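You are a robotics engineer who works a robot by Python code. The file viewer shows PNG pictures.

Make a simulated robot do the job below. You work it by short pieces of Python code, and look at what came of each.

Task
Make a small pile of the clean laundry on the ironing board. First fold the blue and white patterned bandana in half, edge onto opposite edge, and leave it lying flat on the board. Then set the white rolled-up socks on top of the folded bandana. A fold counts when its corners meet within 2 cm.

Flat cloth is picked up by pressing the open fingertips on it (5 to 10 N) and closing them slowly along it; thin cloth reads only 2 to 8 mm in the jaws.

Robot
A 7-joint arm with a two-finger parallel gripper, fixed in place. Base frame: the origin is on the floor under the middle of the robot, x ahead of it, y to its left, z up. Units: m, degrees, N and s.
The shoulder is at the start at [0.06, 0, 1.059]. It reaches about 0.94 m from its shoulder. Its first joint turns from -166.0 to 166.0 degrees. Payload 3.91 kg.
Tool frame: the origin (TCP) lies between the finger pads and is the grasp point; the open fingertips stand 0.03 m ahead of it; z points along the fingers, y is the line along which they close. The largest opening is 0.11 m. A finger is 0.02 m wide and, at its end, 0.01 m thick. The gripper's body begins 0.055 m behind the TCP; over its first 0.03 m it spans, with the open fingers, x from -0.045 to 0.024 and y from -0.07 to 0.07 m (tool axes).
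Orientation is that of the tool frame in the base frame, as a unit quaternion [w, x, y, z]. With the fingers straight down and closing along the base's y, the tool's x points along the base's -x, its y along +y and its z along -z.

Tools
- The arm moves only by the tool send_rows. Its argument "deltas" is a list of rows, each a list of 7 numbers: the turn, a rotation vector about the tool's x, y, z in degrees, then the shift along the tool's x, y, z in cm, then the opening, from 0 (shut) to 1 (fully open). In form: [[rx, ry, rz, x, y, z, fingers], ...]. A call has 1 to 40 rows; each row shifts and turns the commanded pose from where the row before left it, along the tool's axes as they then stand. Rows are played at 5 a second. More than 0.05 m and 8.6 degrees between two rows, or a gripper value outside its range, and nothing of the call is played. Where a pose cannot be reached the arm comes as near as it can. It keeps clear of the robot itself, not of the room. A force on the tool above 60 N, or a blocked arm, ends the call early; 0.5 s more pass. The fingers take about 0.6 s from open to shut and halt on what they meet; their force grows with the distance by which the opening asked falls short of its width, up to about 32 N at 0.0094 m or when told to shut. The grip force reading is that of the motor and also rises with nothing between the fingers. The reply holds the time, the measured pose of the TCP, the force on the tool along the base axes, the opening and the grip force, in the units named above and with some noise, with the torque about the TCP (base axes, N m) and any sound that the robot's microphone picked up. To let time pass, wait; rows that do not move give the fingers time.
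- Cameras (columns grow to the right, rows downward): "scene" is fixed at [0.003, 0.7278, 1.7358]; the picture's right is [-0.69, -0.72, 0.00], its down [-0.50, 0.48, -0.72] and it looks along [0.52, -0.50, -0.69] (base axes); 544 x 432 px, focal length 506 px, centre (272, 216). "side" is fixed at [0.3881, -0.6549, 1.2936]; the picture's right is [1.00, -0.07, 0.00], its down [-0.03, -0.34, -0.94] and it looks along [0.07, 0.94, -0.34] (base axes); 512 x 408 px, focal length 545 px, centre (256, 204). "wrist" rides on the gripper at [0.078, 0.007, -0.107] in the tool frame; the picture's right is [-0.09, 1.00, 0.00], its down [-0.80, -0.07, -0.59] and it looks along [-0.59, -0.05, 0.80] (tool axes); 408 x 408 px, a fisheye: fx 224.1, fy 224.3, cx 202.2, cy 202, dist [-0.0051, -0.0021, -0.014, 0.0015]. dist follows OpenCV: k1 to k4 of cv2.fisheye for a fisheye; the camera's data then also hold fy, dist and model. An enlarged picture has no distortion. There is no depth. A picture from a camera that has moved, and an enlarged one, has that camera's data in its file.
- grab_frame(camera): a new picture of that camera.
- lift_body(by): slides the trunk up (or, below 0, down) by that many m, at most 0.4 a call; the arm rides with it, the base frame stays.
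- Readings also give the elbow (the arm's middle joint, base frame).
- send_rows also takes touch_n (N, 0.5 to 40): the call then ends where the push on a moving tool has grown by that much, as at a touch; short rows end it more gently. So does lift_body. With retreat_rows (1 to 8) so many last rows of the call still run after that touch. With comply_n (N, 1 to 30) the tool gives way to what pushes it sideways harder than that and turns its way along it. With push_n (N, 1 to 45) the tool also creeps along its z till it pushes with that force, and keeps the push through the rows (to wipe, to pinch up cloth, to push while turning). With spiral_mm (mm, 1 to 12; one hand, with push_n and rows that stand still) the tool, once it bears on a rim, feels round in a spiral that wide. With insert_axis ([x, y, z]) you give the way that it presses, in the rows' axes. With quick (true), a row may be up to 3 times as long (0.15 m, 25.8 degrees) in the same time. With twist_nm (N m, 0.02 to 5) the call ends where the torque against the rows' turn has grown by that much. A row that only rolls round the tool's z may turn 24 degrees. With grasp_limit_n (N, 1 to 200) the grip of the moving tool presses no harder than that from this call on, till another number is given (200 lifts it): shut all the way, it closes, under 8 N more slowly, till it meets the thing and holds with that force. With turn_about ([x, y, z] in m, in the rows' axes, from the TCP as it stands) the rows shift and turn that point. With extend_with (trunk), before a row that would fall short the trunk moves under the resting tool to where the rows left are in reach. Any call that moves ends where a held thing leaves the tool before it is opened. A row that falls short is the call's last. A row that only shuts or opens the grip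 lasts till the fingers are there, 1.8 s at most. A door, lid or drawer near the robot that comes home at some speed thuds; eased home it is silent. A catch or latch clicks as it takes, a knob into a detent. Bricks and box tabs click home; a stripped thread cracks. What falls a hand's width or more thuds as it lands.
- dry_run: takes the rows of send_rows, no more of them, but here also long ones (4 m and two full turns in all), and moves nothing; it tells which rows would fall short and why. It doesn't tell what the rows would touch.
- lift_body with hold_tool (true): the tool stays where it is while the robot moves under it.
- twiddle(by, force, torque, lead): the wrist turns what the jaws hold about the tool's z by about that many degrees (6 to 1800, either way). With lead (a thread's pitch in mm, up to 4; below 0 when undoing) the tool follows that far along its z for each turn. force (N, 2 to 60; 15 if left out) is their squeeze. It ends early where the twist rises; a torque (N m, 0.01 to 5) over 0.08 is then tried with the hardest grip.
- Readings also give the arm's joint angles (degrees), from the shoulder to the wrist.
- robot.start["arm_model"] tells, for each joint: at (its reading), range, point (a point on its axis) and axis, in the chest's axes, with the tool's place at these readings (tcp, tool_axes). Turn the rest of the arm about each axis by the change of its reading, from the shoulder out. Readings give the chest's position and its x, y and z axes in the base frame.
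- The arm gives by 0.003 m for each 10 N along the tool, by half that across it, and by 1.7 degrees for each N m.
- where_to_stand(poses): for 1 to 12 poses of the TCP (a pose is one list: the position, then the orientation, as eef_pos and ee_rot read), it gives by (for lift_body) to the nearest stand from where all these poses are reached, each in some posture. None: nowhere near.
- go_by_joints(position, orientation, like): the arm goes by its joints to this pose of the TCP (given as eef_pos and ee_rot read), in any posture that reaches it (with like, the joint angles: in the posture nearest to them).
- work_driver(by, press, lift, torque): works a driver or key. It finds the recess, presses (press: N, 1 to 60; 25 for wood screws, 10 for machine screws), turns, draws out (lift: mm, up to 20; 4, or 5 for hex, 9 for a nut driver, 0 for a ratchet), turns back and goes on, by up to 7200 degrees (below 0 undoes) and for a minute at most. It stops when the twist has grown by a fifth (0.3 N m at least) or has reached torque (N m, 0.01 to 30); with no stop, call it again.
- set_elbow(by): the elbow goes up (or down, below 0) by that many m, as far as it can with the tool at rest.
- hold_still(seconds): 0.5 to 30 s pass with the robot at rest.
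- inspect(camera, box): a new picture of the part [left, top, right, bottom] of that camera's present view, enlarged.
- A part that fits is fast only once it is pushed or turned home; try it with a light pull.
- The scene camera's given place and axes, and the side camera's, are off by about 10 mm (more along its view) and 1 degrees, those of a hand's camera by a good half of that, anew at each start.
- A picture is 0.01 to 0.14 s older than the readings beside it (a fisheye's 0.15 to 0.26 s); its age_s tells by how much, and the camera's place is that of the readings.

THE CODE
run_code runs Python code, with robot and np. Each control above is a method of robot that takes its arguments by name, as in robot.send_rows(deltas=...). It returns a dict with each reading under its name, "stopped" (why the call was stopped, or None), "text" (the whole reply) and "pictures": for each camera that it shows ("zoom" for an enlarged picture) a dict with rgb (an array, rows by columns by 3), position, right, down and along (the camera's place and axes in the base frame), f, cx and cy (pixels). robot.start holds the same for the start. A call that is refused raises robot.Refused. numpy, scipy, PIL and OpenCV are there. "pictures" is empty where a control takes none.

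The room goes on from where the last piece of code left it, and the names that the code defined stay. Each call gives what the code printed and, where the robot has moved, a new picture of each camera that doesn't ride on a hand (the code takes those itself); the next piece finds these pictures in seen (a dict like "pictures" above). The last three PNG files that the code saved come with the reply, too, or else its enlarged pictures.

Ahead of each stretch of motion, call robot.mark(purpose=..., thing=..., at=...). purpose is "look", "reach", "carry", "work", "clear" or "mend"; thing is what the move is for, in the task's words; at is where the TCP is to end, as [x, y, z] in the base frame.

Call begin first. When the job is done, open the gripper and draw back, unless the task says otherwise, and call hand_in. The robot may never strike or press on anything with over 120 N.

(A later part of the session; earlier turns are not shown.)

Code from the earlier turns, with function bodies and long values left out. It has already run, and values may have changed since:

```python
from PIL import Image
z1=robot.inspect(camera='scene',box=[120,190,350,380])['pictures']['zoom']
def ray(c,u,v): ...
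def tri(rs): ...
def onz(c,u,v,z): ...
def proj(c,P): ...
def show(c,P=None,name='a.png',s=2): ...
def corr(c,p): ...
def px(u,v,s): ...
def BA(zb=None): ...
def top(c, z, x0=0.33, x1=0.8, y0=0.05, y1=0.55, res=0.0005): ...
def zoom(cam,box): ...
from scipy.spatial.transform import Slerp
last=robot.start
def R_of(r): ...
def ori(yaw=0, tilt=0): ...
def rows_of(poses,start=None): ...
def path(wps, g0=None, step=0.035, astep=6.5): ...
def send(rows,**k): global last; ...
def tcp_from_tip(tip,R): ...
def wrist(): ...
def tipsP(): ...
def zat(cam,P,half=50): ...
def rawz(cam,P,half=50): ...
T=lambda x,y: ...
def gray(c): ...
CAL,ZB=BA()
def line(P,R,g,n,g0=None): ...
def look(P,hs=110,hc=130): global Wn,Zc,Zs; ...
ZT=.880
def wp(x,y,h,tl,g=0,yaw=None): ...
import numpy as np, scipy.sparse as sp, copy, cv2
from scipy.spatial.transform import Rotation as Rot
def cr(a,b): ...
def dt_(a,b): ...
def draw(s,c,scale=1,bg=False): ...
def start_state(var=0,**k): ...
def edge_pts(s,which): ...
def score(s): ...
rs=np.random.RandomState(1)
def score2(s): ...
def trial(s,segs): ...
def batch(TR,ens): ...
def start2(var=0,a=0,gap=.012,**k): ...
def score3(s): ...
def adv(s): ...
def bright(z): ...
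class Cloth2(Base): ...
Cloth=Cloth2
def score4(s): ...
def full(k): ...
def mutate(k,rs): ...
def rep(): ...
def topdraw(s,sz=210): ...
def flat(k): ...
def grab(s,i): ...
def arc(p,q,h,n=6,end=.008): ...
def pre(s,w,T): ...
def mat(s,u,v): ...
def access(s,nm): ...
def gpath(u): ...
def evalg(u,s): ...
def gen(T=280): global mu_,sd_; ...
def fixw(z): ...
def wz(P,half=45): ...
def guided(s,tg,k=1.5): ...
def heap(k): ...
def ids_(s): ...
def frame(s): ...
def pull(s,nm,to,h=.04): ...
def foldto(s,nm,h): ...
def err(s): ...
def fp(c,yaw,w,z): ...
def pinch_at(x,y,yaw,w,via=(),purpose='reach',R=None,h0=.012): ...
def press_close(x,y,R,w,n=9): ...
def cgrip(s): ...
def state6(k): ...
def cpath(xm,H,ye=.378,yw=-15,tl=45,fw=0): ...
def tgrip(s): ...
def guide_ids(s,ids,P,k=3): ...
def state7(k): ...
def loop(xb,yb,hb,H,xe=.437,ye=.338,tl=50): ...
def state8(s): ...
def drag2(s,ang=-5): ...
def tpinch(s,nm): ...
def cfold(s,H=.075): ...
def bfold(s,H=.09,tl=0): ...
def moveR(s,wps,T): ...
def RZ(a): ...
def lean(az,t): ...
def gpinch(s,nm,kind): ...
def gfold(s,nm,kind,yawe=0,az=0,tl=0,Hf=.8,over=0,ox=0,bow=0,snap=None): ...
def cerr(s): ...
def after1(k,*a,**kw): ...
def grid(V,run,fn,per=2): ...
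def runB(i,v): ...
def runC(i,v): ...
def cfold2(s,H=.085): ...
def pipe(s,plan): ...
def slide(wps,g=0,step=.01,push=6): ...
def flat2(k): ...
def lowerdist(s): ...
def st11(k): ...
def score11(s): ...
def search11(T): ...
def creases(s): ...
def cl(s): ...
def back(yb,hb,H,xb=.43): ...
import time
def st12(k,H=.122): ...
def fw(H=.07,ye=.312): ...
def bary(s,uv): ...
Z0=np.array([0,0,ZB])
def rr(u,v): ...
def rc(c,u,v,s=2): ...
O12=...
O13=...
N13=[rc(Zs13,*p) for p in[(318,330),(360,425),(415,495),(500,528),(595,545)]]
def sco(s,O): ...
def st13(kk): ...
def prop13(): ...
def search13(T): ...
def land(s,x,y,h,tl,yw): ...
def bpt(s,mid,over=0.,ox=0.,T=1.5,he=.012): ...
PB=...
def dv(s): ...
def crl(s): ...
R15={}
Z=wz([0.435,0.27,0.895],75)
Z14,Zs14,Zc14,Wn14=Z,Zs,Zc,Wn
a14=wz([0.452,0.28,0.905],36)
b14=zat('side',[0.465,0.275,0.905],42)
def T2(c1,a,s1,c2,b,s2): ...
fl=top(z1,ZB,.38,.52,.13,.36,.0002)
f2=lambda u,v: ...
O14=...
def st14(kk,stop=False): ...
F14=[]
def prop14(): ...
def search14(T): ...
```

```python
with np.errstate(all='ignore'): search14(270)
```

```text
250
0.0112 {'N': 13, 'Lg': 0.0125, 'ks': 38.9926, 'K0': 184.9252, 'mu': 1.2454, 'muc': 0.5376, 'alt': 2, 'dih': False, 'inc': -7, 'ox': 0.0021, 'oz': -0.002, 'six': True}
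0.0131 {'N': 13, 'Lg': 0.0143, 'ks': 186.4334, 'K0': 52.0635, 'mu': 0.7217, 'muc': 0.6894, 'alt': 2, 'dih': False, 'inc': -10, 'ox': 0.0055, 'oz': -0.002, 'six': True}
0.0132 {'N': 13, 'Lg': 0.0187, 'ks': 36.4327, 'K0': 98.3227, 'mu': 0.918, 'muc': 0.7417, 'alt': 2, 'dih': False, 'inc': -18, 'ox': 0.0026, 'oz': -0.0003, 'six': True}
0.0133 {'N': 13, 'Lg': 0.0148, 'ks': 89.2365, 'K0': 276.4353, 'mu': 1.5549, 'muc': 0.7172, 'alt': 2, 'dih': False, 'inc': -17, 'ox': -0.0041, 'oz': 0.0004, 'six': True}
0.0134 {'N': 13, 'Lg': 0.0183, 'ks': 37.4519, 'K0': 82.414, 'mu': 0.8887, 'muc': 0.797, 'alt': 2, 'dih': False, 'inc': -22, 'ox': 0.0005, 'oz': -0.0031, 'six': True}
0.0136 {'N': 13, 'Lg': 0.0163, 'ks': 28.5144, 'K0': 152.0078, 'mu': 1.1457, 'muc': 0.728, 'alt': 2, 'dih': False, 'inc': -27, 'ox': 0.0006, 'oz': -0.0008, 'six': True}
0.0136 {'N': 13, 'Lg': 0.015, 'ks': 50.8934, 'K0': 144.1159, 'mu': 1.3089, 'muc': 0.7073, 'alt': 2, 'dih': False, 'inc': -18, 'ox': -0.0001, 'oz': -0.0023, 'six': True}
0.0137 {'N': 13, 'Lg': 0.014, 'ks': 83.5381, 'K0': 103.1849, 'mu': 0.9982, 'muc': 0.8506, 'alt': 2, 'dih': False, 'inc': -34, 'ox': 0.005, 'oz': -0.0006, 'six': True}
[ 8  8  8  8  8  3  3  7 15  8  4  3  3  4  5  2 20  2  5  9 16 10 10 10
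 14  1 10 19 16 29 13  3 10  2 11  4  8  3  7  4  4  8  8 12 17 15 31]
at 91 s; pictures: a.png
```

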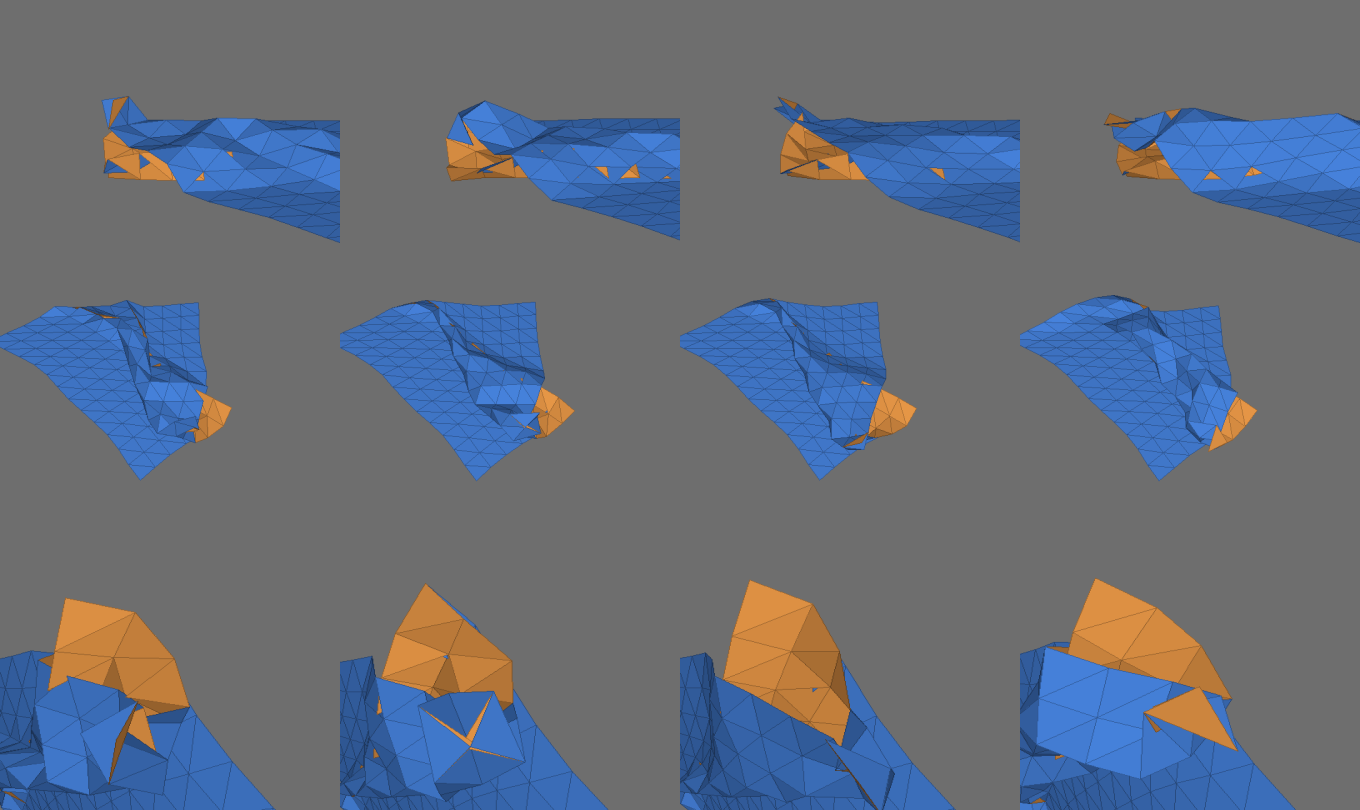

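```python
with np.errstate(all='ignore'): search14(270)
```

```text
409
0.0112 {'N': 13, 'Lg': 0.0125, 'ks': 38.9926, 'K0': 184.9252, 'mu': 1.2454, 'muc': 0.5376, 'alt': 2, 'dih': False, 'inc': -7, 'ox': 0.0021, 'oz': -0.002, 'six': True}
0.0121 {'N': 13, 'Lg': 0.0149, 'ks': 32.9919, 'K0': 55.4546, 'mu': 1.3197, 'muc': 1.1384, 'alt': 2, 'dih': False, 'inc': -29, 'ox': -0.0009, 'oz': -0.0057, 'six': True}
0.0123 {'N': 13, 'Lg': 0.0142, 'ks': 52.6156, 'K0': 148.1232, 'mu': 1.2102, 'muc': 0.8327, 'alt': 2, 'dih': False, 'inc': -27, 'ox': -0.0026, 'oz': -0.0046, 'six': True}
0.0128 {'N': 13, 'Lg': 0.013, 'ks': 21.5451, 'K0': 157.336, 'mu': 1.1697, 'muc': 0.6192, 'alt': 2, 'dih': False, 'inc': -6, 'ox': 0.004, 'oz': -0.002, 'six': True}
0.0128 {'N': 13, 'Lg': 0.0154, 'ks': 56.6733, 'K0': 85.453, 'mu': 0.7523, 'muc': 0.8581, 'alt': 2, 'dih': False, 'inc': -25, 'ox': -0.0001, 'oz': -0.0008, 'six': True}
0.0131 {'N': 13, 'Lg': 0.0143, 'ks': 186.4334, 'K0': 52.0635, 'mu': 0.7217, 'muc': 0.6894, 'alt': 2, 'dih': False, 'inc': -10, 'ox': 0.0055, 'oz': -0.002, 'six': True}
0.0131 {'N': 13, 'Lg': 0.0171, 'ks': 61.6861, 'K0': 29.8355, 'mu': 1.1653, 'muc': 0.8368, 'alt': 2, 'dih': False, 'inc': -28, 'ox': 0.0013, 'oz': -0.0047, 'six': True}
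0.0131 {'N': 13, 'Lg': 0.0186, 'ks': 29.7865, 'K0': 76.994, 'mu': 0.7599, 'muc': 1.294, 'alt': 2, 'dih': False, 'inc': -24, 'ox': 0.0012, 'oz': 0.0013, 'six': True}
[ 8  8  8  8  8  3  3  7 15  8  4  3  3  4  5  2 20  2  5  9 16 10 10 10
 14  1 10 19 16 29 13  3 10  2 11  4  8  3  7  4  4  8  8 12 17 15 31]
at 91 s; pictures: a.png
```

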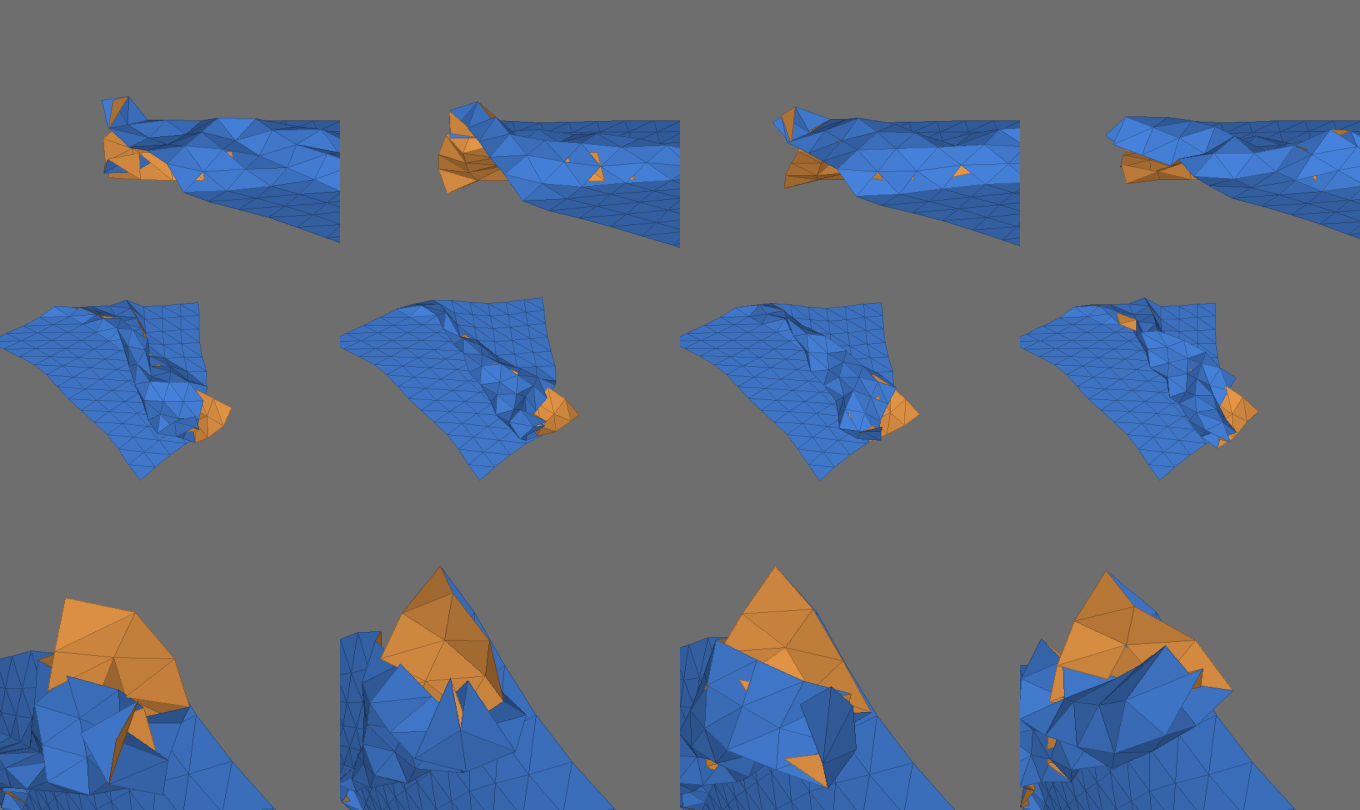

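```python
s=F14[0][2];print(s.T[:4].tolist(),[t.tolist() for t in s.T if 156 in t],len(s.l0))
def Rh(yaw,pitch=0,tilt=0): return RZ(yaw)*Rot.from_euler('y',pitch,degrees=True)*Rot.from_euler('x',-tilt,degrees=True)
def tentB(s,kind,oz=-.005):
    s=s.copy();N=s.N;i=ids_(s)['B'];du=-N;dv_=1;h=s.h
    if kind in 'uv':
        a,b,sg=(du,dv_,1) if kind=='u' else (dv_,du,-1);j=i+2*a
        ids=[i,i+a,j,i+a+b];of=[[0,-.004,0],[0,0,h*.98],[0,.004,0],[sg*h,0,h*.98]];of=Rot.from_euler('y',sg*5,degrees=True).apply(of)+[-sg*.003,0,0]
    else:
        j=i+du+dv_;ids=[i,i+du,i+dv_,j]
        of=[[0,-.002,0],[-h*.7,0,h*.69],[h*.7,0,h*.69],[0,.002,0]] if kind=='d' else [[0,-h*.7,h*.69],[-.002,0,0],[.002,0,0],[0,h*.7,h*.69]]
    d=s.x[j]-s.x[i];yaw=np.degrees(np.arctan2(-d[0],d[1]));c=(s.x[i]+s.x[j])/2;c[2]=.002;of=RZ(yaw).apply(of)
    s.pinch(ids,c,of,.3);s.off=np.array(of);s.pR=(c,RZ(0));s.yaw0=yaw;s.ins=np.abs(s.X[j]-s.X[i])[:2]*(.5 if kind=='c' else 1);return s
def bgo(s,p0,endo,H=.06,over=0.,ox=.005,he=.012,bow=0.):
    s=s.copy();A=s.x[-1]*[1,1,0];p=s.pR[0].copy();q=A+[-s.ins[0]+ox,-s.ins[1]+over,he];R0=Rh(s.yaw0,*p0);sl=Slerp([0,1],Rot.concatenate([R0,Rh(*endo)]));O=lambda f:sl(min(1,f*1.25))*R0.inv()
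    moveR(s,[((p+(q-p)*f)*[1,1,0]+[bow*k,0,H*k],O(f)) for f,k in((.15,.65),(.47,1),(.82,.55))]+[(q,O(1))],1.6);s.release(.4);return s
E16=[F14[i][2] for i in (0,2,4,7)]+[R15[(.455,.283,.014,55,40)][i] for i in (0,2)]
TB={k:[tentB(s,k) for s in E16] for k in 'uvdc'}
t0=time.time();ims=[]
for k,p0,eo in [('u',(-40,0),(125,50,0)),('u',(-40,0),(90,40,28)),('u',(-50,0),(90,0,0)),('u',(0,0),(125,50,0)),('d',(0,0),(-45,0,0)),('d',(0,0),(35,0,50)),('v',(0,0),(35,0,50)),('v',(0,0),(0,-35,45)),('c',(0,-50),(-45,0,0)),('c',(0,-50),(35,0,45))]:
    r=[bgo(s,p0,eo) for s in TB[k]];print(k,p0,eo,[cerr(s) for s in r],int(time.time()-t0));im=np.hstack([topdraw(s) for s in r]);cv2.putText(im,k+str(p0)+str(eo),(2,14),0,.5,(255,255,255));ims.append(im)
Image.fromarray(np.vstack(ims[:5])).save('a.png');Image.fromarray(np.vstack(ims[5:])).save('b.png')
```

```text
[[0, 13, 14], [0, 14, 1], [1, 14, 15], [1, 15, 2]] [[143, 156, 157]] 456
u (-40, 0) (125, 50, 0) [(71, 205), (60, 194), (68, 122), (105, 200), (16, 10), (28, 31)] 6
u (-40, 0) (90, 40, 28) [(79, 167), (58, 201), (102, 177), (104, 169), (18, 24), (28, 26)] 12
u (-50, 0) (90, 0, 0) [(75, 65), (61, 84), (68, 76), (101, 64), (139, 36), (32, 35)] 20
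u (0, 0) (125, 50, 0) [(97, 79), (62, 71), (114, 56), (140, 79), (37, 24), (120, 33)] 28
d (0, 0) (-45, 0, 0) [(64, 54), (56, 55), (72, 12), (22, 5), (49, 7), (31, 19)] 36
d (0, 0) (35, 0, 50) [(114, 63), (92, 92), (73, 77), (100, 61), (143, 28), (134, 29)] 44
v (0, 0) (35, 0, 50) [(123, 92), (83, 63), (61, 47), (116, 63), (111, 47), (175, 86)] 53
v (0, 0) (0, -35, 45) [(126, 81), (100, 109), (63, 70), (126, 69), (50, 12), (44, 24)] 61
c (0, -50) (-45, 0, 0) [(110, 54), (85, 39), (65, 71), (42, 33), (27, 50), (66, 32)] 69
c (0, -50) (35, 0, 45) [(81, 40), (59, 55), (60, 94), (33, 45), (20, 3), (38, 8)] 77
at 91 s; pictures: a.png, b.png
```

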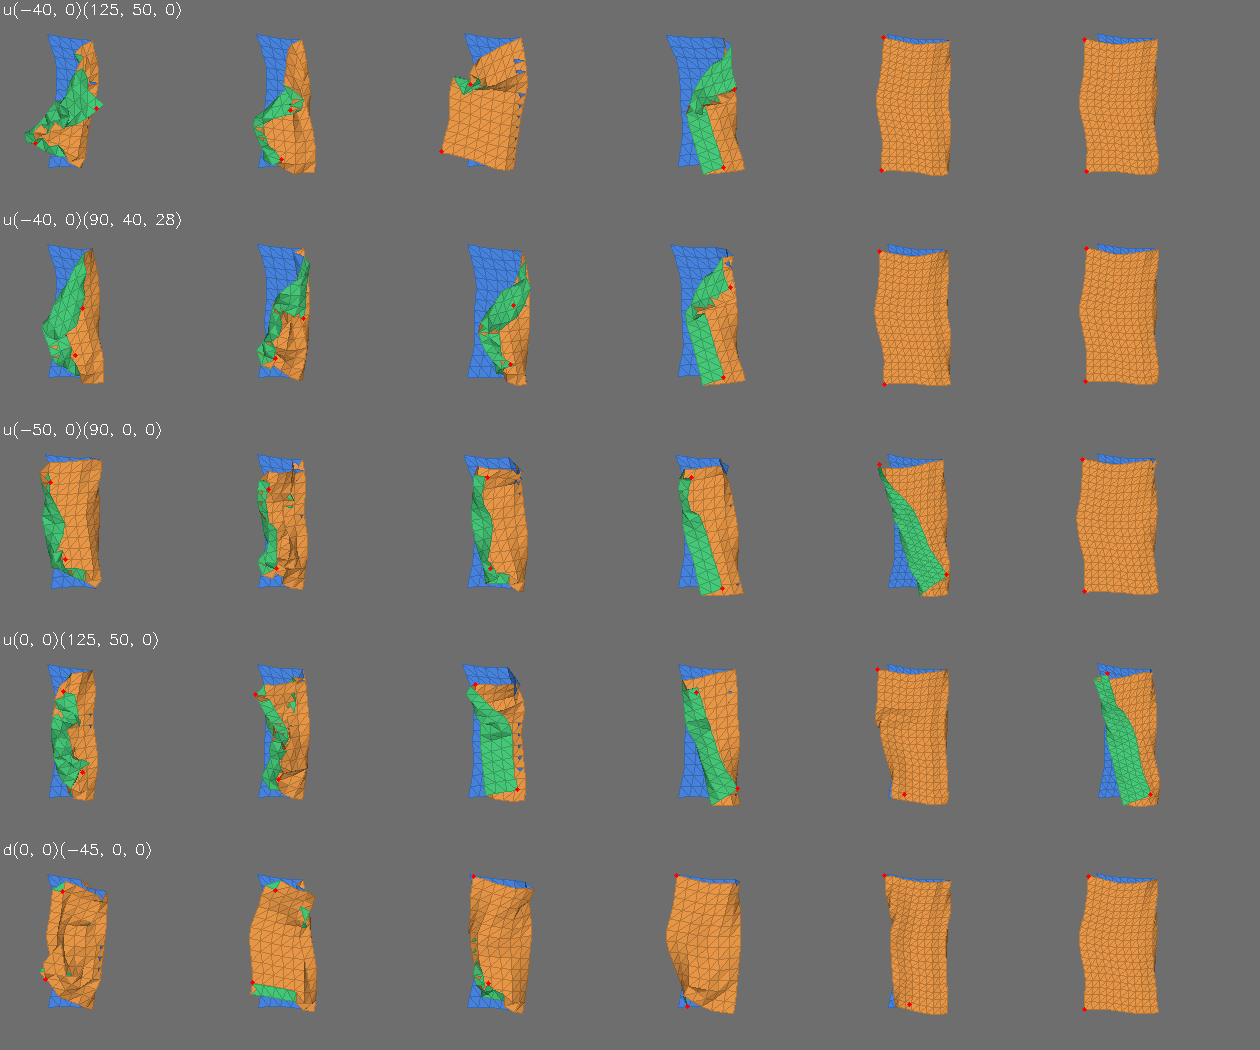

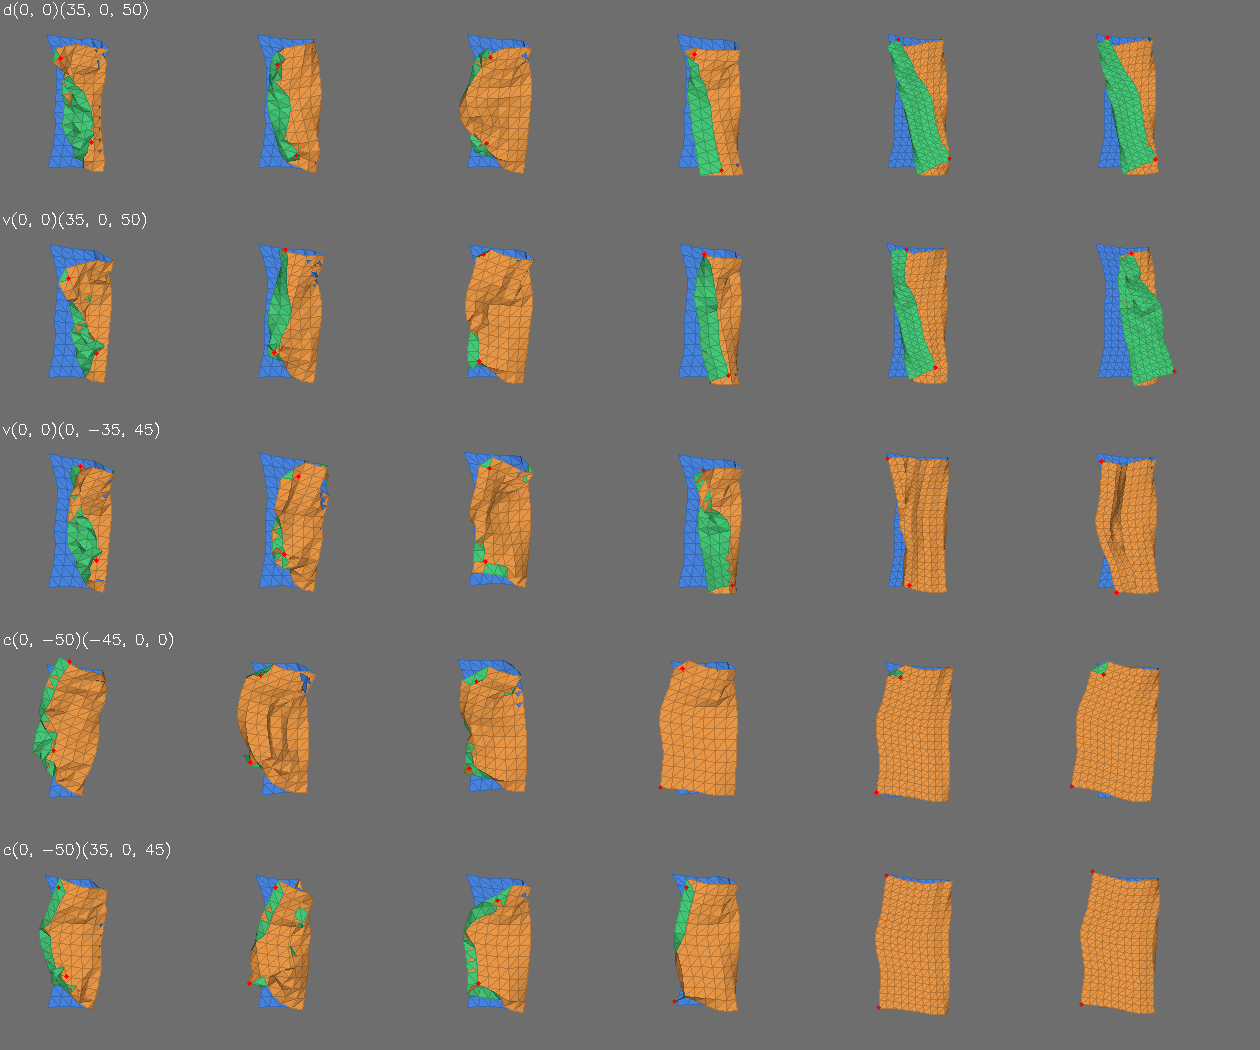

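```python
def cpt(s,H=.05,ov=(0,0)):
    s=s.copy();gpinch(s,'C','pt');p=s.pR[0].copy();D=s.x[s.N-1]*[1,1,0]
    moveR(s,[(np.array([min(p[0],D[0])-.01,max(p[1],.27),H*.7]),RZ(0)),(D+[-.01,-.04,H*.7],RZ(0)),(D+[*ov,.01],RZ(0))],1.1);s.release(.3);return s
E17=[F14[i][2] for i in (0,1,2,4,5,7)]
t0=time.time();r1=[bpt(s,PB['m'],0,.006) for s in E17];r2=[cpt(s) for s in r1];r3=[cpt(s) for s in E17];r4=[bpt(s,PB['m'],0,.006) for s in r3];r5=[bpt(s,PB['in'],0,.006) for s in r3]
for r in (r1,r2,r3,r4,r5): print([cerr(s) for s in r],[int(1000*s.x[:,2].max()) for s in r])
Image.fromarray(np.vstack([np.hstack([topdraw(s) for s in r]) for r in (E17,r1,r2,r3,r4,r5)])).save('a.png')
```

```text
[(80, 11), (67, 20), (47, 26), (56, 22), (95, 35), (70, 19)] [34, 30, 49, 26, 32, 28]
[(17, 22), (48, 22), (59, 31), (36, 22), (21, 34), (48, 20)] [36, 25, 38, 29, 26, 24]
[(29, 297), (59, 303), (12, 298), (26, 296), (36, 297), (76, 297)] [39, 28, 43, 26, 27, 29]
[(21, 19), (45, 18), (79, 21), (36, 29), (16, 17), (16, 15)] [34, 25, 39, 29, 25, 24]
[(96, 10), (47, 20), (75, 15), (43, 12), (19, 22), (54, 11)] [47, 24, 38, 29, 27, 43]
at 91 s; pictures: a.png
```

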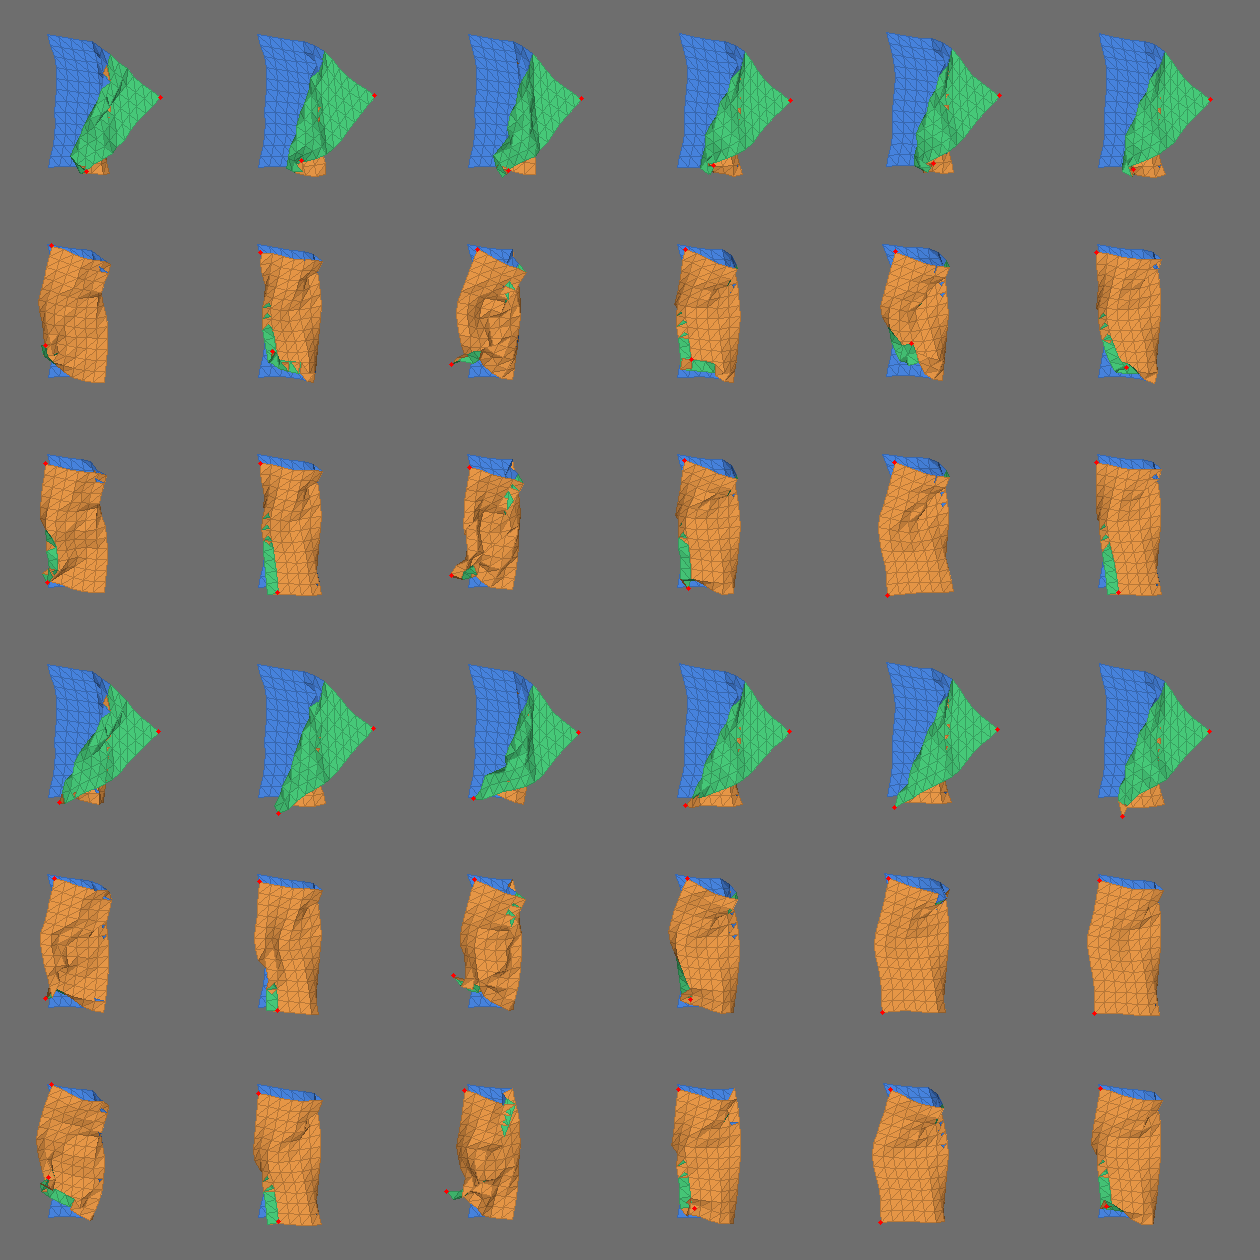

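```python
print([(np.round(j['range']).tolist()) for j in robot.start['arm_model']['joints']] if 'joints' in robot.start['arm_model'] else robot.start['arm_model'])
print({k:v for k,v in last.items() if k not in('pictures','text')})
def LO(az,t,roll): return ori(az-90,t)*Rot.from_euler('z',roll,degrees=True)  # wrist leans to azimuth az; roll 0: tool +y is the lower finger
def fw_(x,y,h,R,g): return (tcp_from_tip([x,y,ZT+h],R),R,g)
print(np.round(LO(180,50,-90).apply([1,0,0]),2))
P,R=np.array(last['eef_pos']),R_of(last);out=(P+R.apply([0,0,-.03])+[0,0,.02],R,.5)
for nm,r0,pre_ in(('camera up',0,[]),('camera down',180,[fw_(.5,.2,.13,LO(150,35,90),.4)])):
    ws=[out]+pre_+[fw_(.6,.1,.03,LO(180,50,r0),.3),fw_(.65,.22,.08,LO(158,48,r0-90),0),fw_(.70,.32,.04,LO(140,50,r0-150),0),fw_(.712,.338,.02,LO(135,50,r0-180),0)]
    print(nm,robot.dry_run(deltas=rows_of(ws))['text'])
b=zat('side',[0.60,0.15,0.885],55);c=zat('scene',[0.61,0.16,0.885],50)
show(bright(b),None,'a.png',2.5);show(bright(c),None,'b.png',2.5)
```

```text
{'at': [-17.58, 10.57, -4.08, 97.76, 0.79, 71.7, 13.35], 'range': [[-164.0, 164.0], [-84.0, 118.0], [-147.0, 147.0], [2.0, 147.0], [-164.0, 164.0], [-115.0, 115.0], [-172.0, 172.0]], 'point': [[0.06, -0.0001, -0.1599], [0.06, -0.0001, 0.0001], [0.0799, 0.0062, 0.1121], [0.1625, 0.0295, 0.3667], [0.2774, 0.0573, 0.3674], [0.4973, 0.1093, 0.2927], [0.4973, 0.1093, 0.2227]], 'axis': [[0.0, 0.0001, -1.0], [-0.302, 0.9533, 0.0001], [0.1748, 0.0553, 0.9831], [-0.2346, 0.972, -0.0129], [0.9239, 0.2188, -0.3139], [-0.2304, 0.9731, 0.0002], [0.0001, 0.0002, -1.0]], 'slides': [False, False, False, False, False, False, False], 'tcp': [0.4973, 0.1094, 0.0877], 'tool_axes': [[-1.0, 0.0005, -0.0001], [0.0005, 1.0, 0.0002], [0.0001, 0.0002, -1.0]]}
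{'stopped': None, 'clock': 91.0, 'eef_pos': [0.4474, 0.2917, 0.9343], 'ee_rot': [0.146, -0.29, 0.842, -0.431], 'force': [-0.5, -1.0, -0.3], 'wrist_torque': [0.0, 0.02, -0.01], 'grip_width': 0.0549, 'finger_force': 0.1, 'joint angles': [-63.4, 41.8, -10.0, 103.8, -49.7, 66.0, 51.0], 'elbow': [0.1913, 0.2483, 1.3179], "joints allow a turn about the tool's z of": [210.0, -230.0], 'trunk travel left (down, up)': [-0.504, 0.106], 'chest position': [-0.0001, -0.0001, 1.0593], 'chest axes': [[1.0, 0.0002, -0.0001], [-0.0002, 1.0, -0.0002], [0.0001, 0.0002, 1.0]]}
[ 0.64 -0.    0.77]
camera up every row is in reach
camera down every row is in reach
at 91 s; pictures: scene, side, a.png, b.png
```

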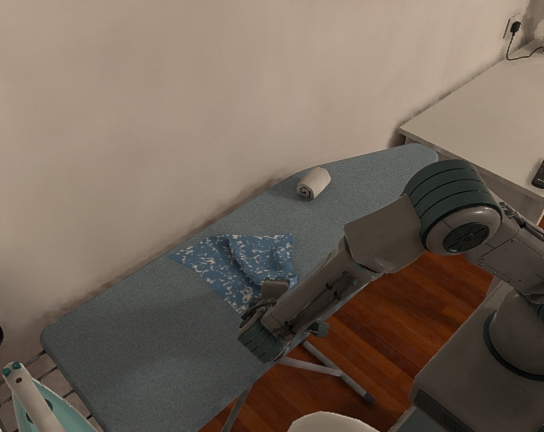

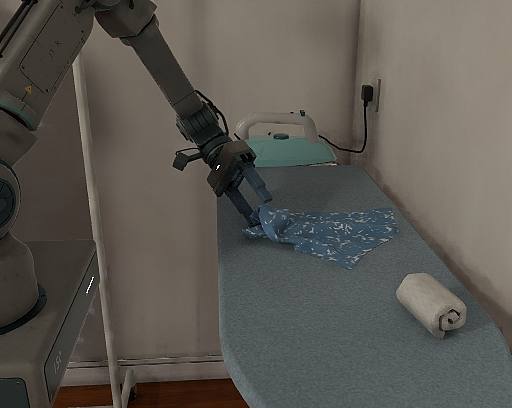

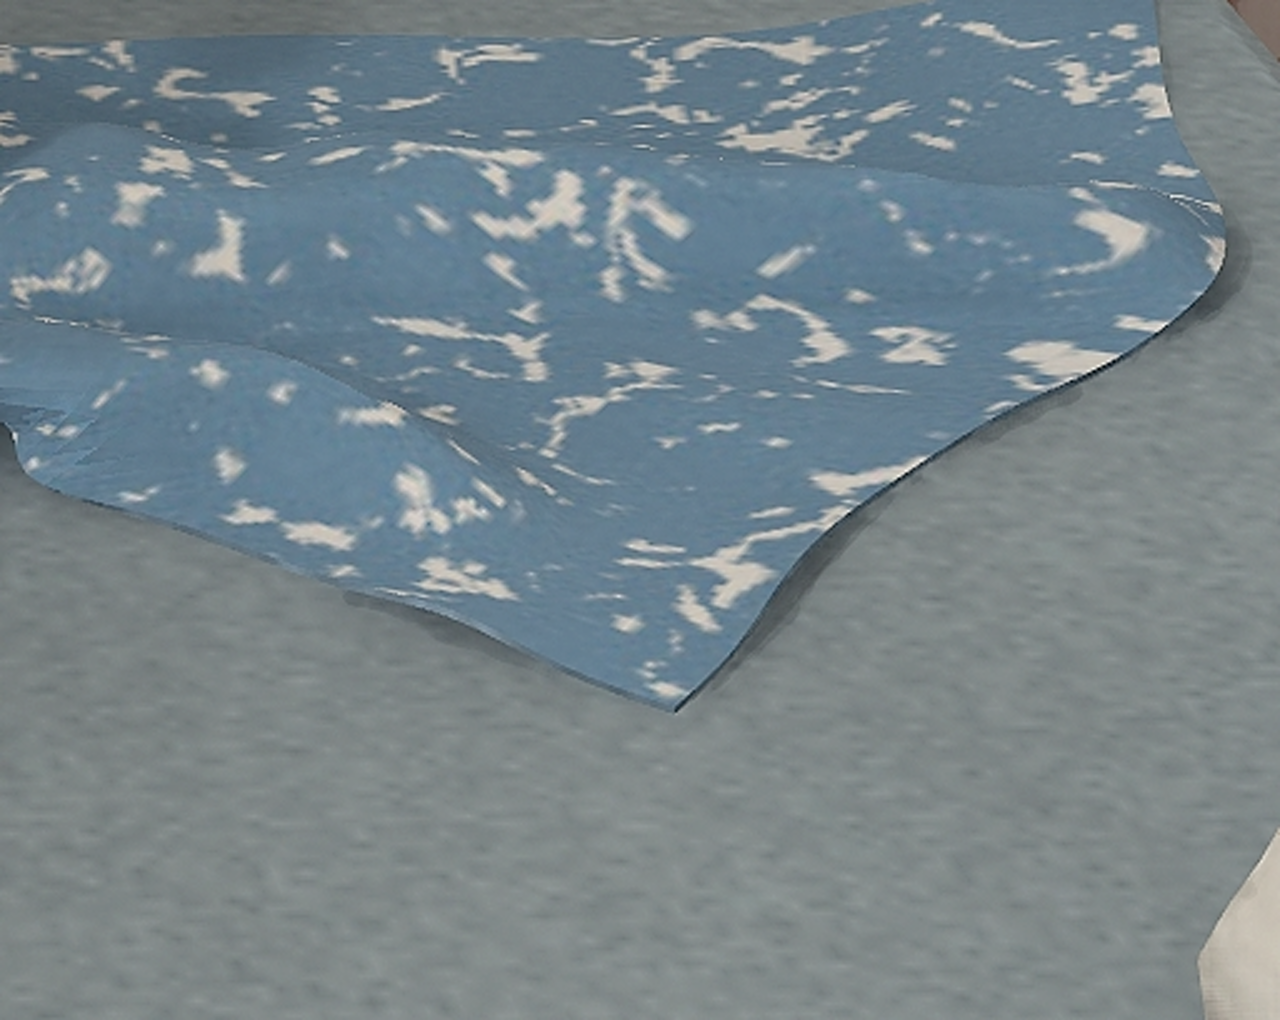

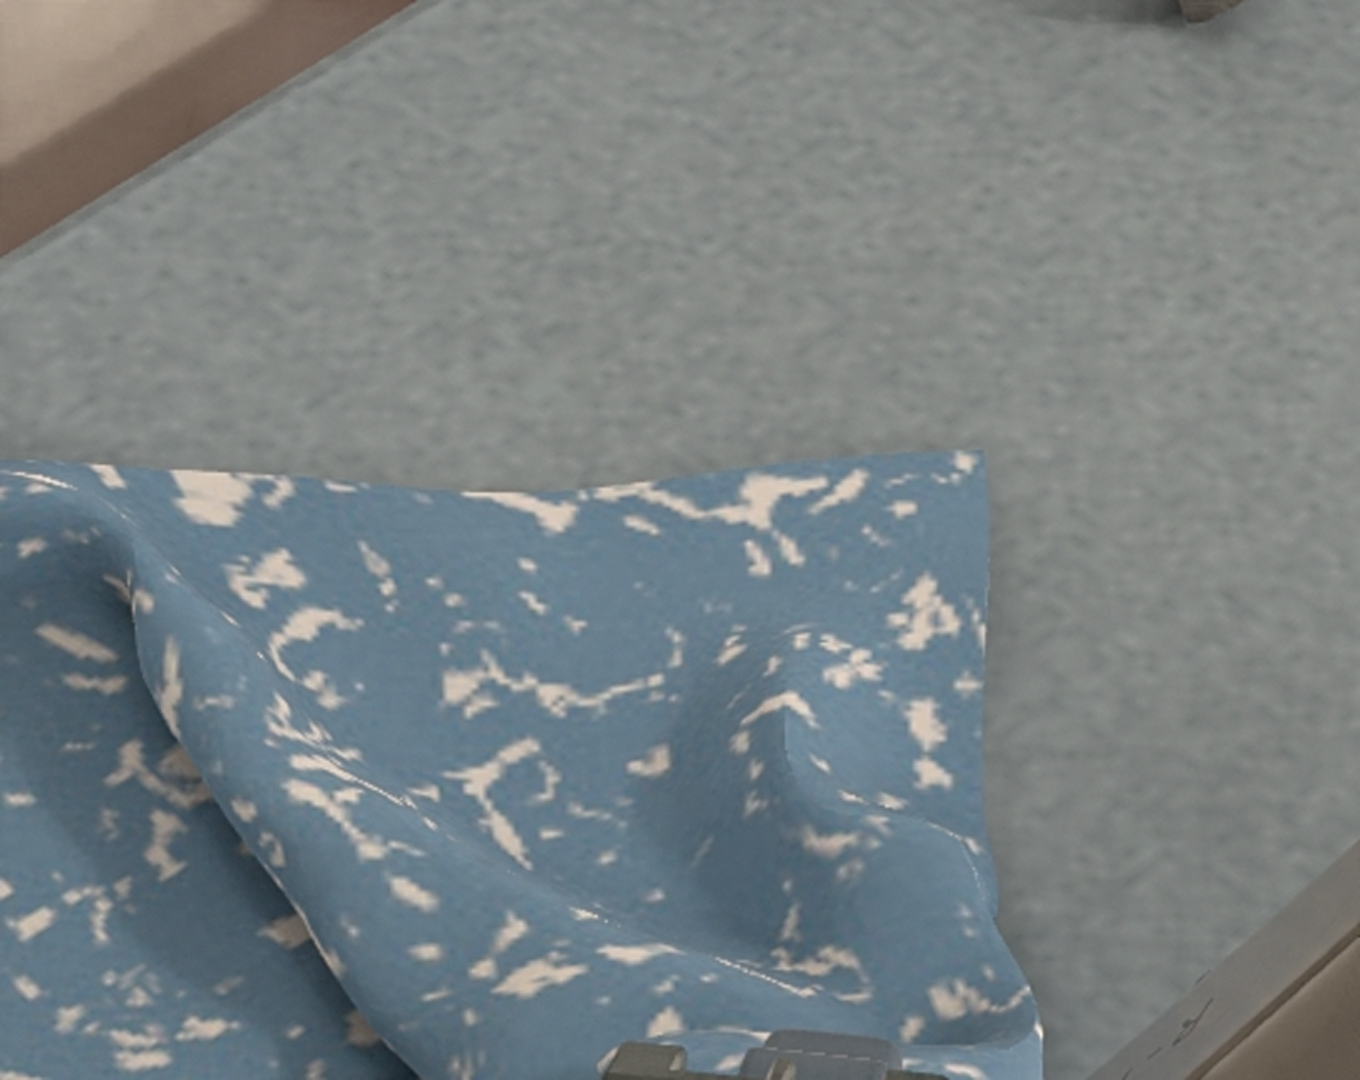

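```python
def dragB(s,az,d,yaw=0,ids=None):
    s=s.copy();N=s.N;i=ids_(s)['B'];ids=[i,i-N,i+1] if ids is None else [i-N*a+b for a,b in ids]
    c=s.x[ids].mean(0);s.pin=np.array(ids);s.off=s.x[ids]-c;s.pR=(c,RZ(0))
    moveR(s,[(c+d*np.array([np.cos(np.radians(az)),np.sin(np.radians(az)),0]),RZ(yaw))],1.);s.release(.3);return s
cB=zat('side',[0.60,0.15,0.885],55)
E18=[F14[i][2] for i in (0,4,5,7)]+[R15[(.455,.283,.014,55,40)][0]]
ims=[]
for az,d,yw in[(90,.02,0),(90,.035,0),(115,.025,0),(115,.04,0),(60,.035,0),(100,.03,-25),(100,.03,25)]:
    r=[dragB(s,az,d,yw) for s in E18]
    print(az,d,yw,[np.round(s.x[::s.N][::-1][1:6,2]*1000).astype(int).tolist() for s in r[:4]],'side',[np.round(s.x[-s.N:][1:6,2]*1000).astype(int).tolist() for s in r[:4]])
    ims.append(np.hstack([draw(s,cB,.7) for s in r]))
Image.fromarray(np.vstack(ims)).save('a.png')
```

```text
90 0.02 0 [[0, 0, 0, 0, 0], [0, 0, 0, 0, 5], [0, 0, 0, 0, 0], [0, 0, 0, 0, 4]] side [[0, 0, 0, 16, 0], [0, 0, 0, 0, 0], [0, 0, 0, 0, 0], [0, 0, 0, 0, 0]]
90 0.035 0 [[0, 0, 0, 0, 0], [0, 0, 0, 0, 1], [0, 0, 0, 0, 0], [0, 0, 0, 0, 3]] side [[0, 0, 0, 19, 0], [0, 0, 0, 0, 0], [0, 0, 0, 0, 0], [0, 0, 0, 0, 0]]
115 0.025 0 [[0, 0, 0, 0, 2], [0, 0, 0, 0, 5], [0, 0, 0, 0, 0], [0, 0, 0, 0, 6]] side [[0, 0, 0, 0, 0], [0, 0, 0, 0, 0], [0, 0, 0, 0, 0], [0, 0, 0, 0, 0]]
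115 0.04 0 [[0, 0, 0, 0, 0], [0, 0, 0, 0, 0], [0, 0, 0, 0, 0], [0, 0, 0, 1, 7]] side [[0, 0, 0, 0, 0], [0, 0, 0, 0, 0], [0, 0, 0, 0, 0], [0, 0, 0, 0, 0]]
60 0.035 0 [[0, 0, 0, 0, 0], [0, 0, 0, 0, 5], [0, 0, 0, 0, 6], [0, 0, 0, 0, 5]] side [[0, 0, 0, 22, 0], [0, 0, 0, 0, 0], [0, 0, 0, 0, 0], [0, 0, 0, 0, 0]]
100 0.03 -25 [[0, 0, 0, 0, 0], [0, 18, 5, 1, 4], [12, 0, 0, 0, 1], [0, 16, 4, 0, 4]] side [[0, 0, 0, 16, 0], [0, 6, 0, 0, 0], [0, 0, 0, 0, 0], [0, 3, 0, 0, 0]]
100 0.03 25 [[0, 0, 0, 0, 0], [0, 5, 0, 0, 6], [0, 21, 6, 0, 0], [0, 3, 0, 0, 6]] side [[0, 0, 0, 16, 0], [0, 15, 4, 0, 0], [0, 5, 0, 0, 0], [0, 13, 2, 0, 0]]
at 91 s; pictures: a.png
```

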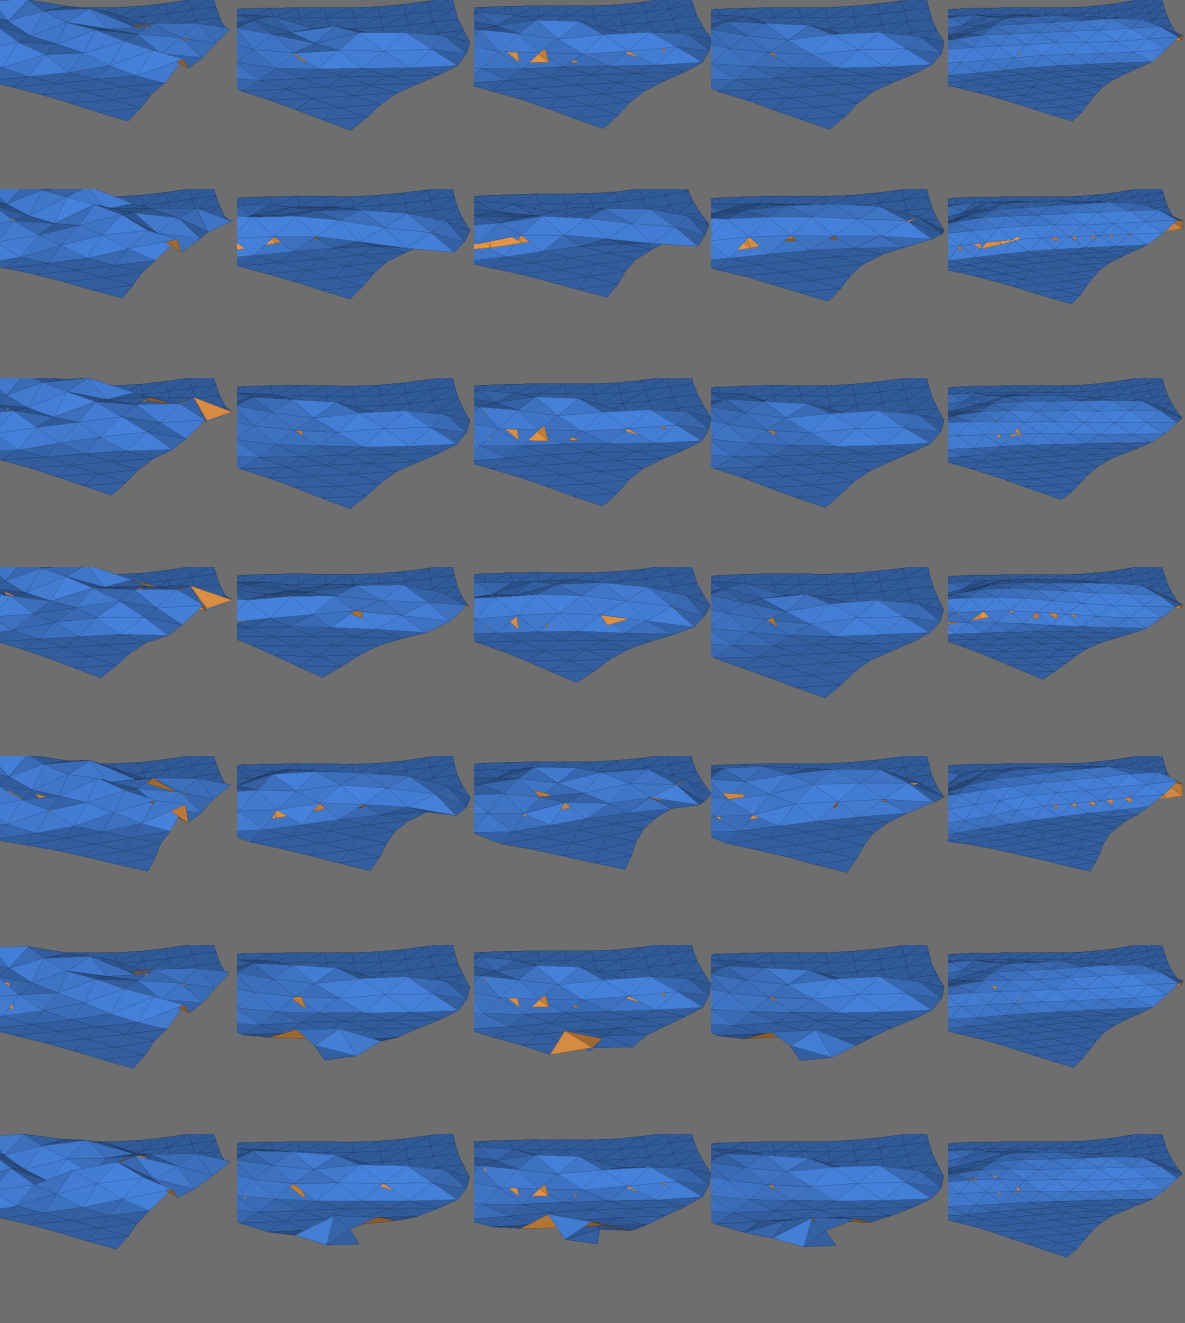

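```python
c=zat('scene',[0.61,0.16,0.885],50);b=zat('side',[0.60,0.15,0.885],55)
Bt,e=T2(c,(986,449),2.5,b,(677,711),2.5);print(Bt,e,onz(c,*px(986,449,2.5),ZB),onz(c,*px(989,560,2.5),ZB),onz(c,*px(850,460,2.5),ZB))
Bt=onz(c,*px(986,449,2.5),ZB);d1=onz(c,*px(989,560,2.5),ZB)-Bt;d2=onz(c,*px(850,460,2.5),ZB)-Bt
dB=d1/np.linalg.norm(d1)+d2/np.linalg.norm(d2);print(np.linalg.norm(dB)/2*.0253);dB/=np.linalg.norm(dB);yB=float(np.degrees(np.arctan2(-dB[0],dB[1])));print(yB)
wB=.045;RB=ori(yB,-1.8);cB_=Bt+dB*(wB/2-.003)
P,R=np.array(last['eef_pos']),R_of(last)
pinch_at(cB_[0],cB_[1],yB,wB,via=[(P+R.apply([0,0,-.022])+[0,0,.03],R,.5),fw_(.49,.235,.10,ori(24,28),.45),fw_(.57,.145,.085,ori(8,4),wB/.11)],R=RB)
look([0.53,0.21,0.89],85,85)
Z=wz(Bt+[0,.02,.005],45);show(bright(Z),None,'a.png',2.5);show(bright(Zs),None,'b.png');show(bright(Zc),None,'c.png')
```

```text
[ 0.594   0.1007 -0.0002] 0.0002 [0.5937 0.101  0.8791] [0.5741 0.12   0.8791] [0.6084 0.1204 0.8791]
0.018924602658681483
4.315577164107071
{'stopped': None, 'clock': 95.2, 'eef_pos': [0.5924, 0.12, 0.9203], 'ee_rot': [0.0, -0.04, 0.999, 0.016], 'force': [1.2, -0.2, -0.1], 'wrist_torque': [0.02, 0.01, -0.01], 'grip_width': 0.0458, 'finger_force': 0.1}
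at 95 s; pictures: scene, side, a.png, b.png, c.png
```

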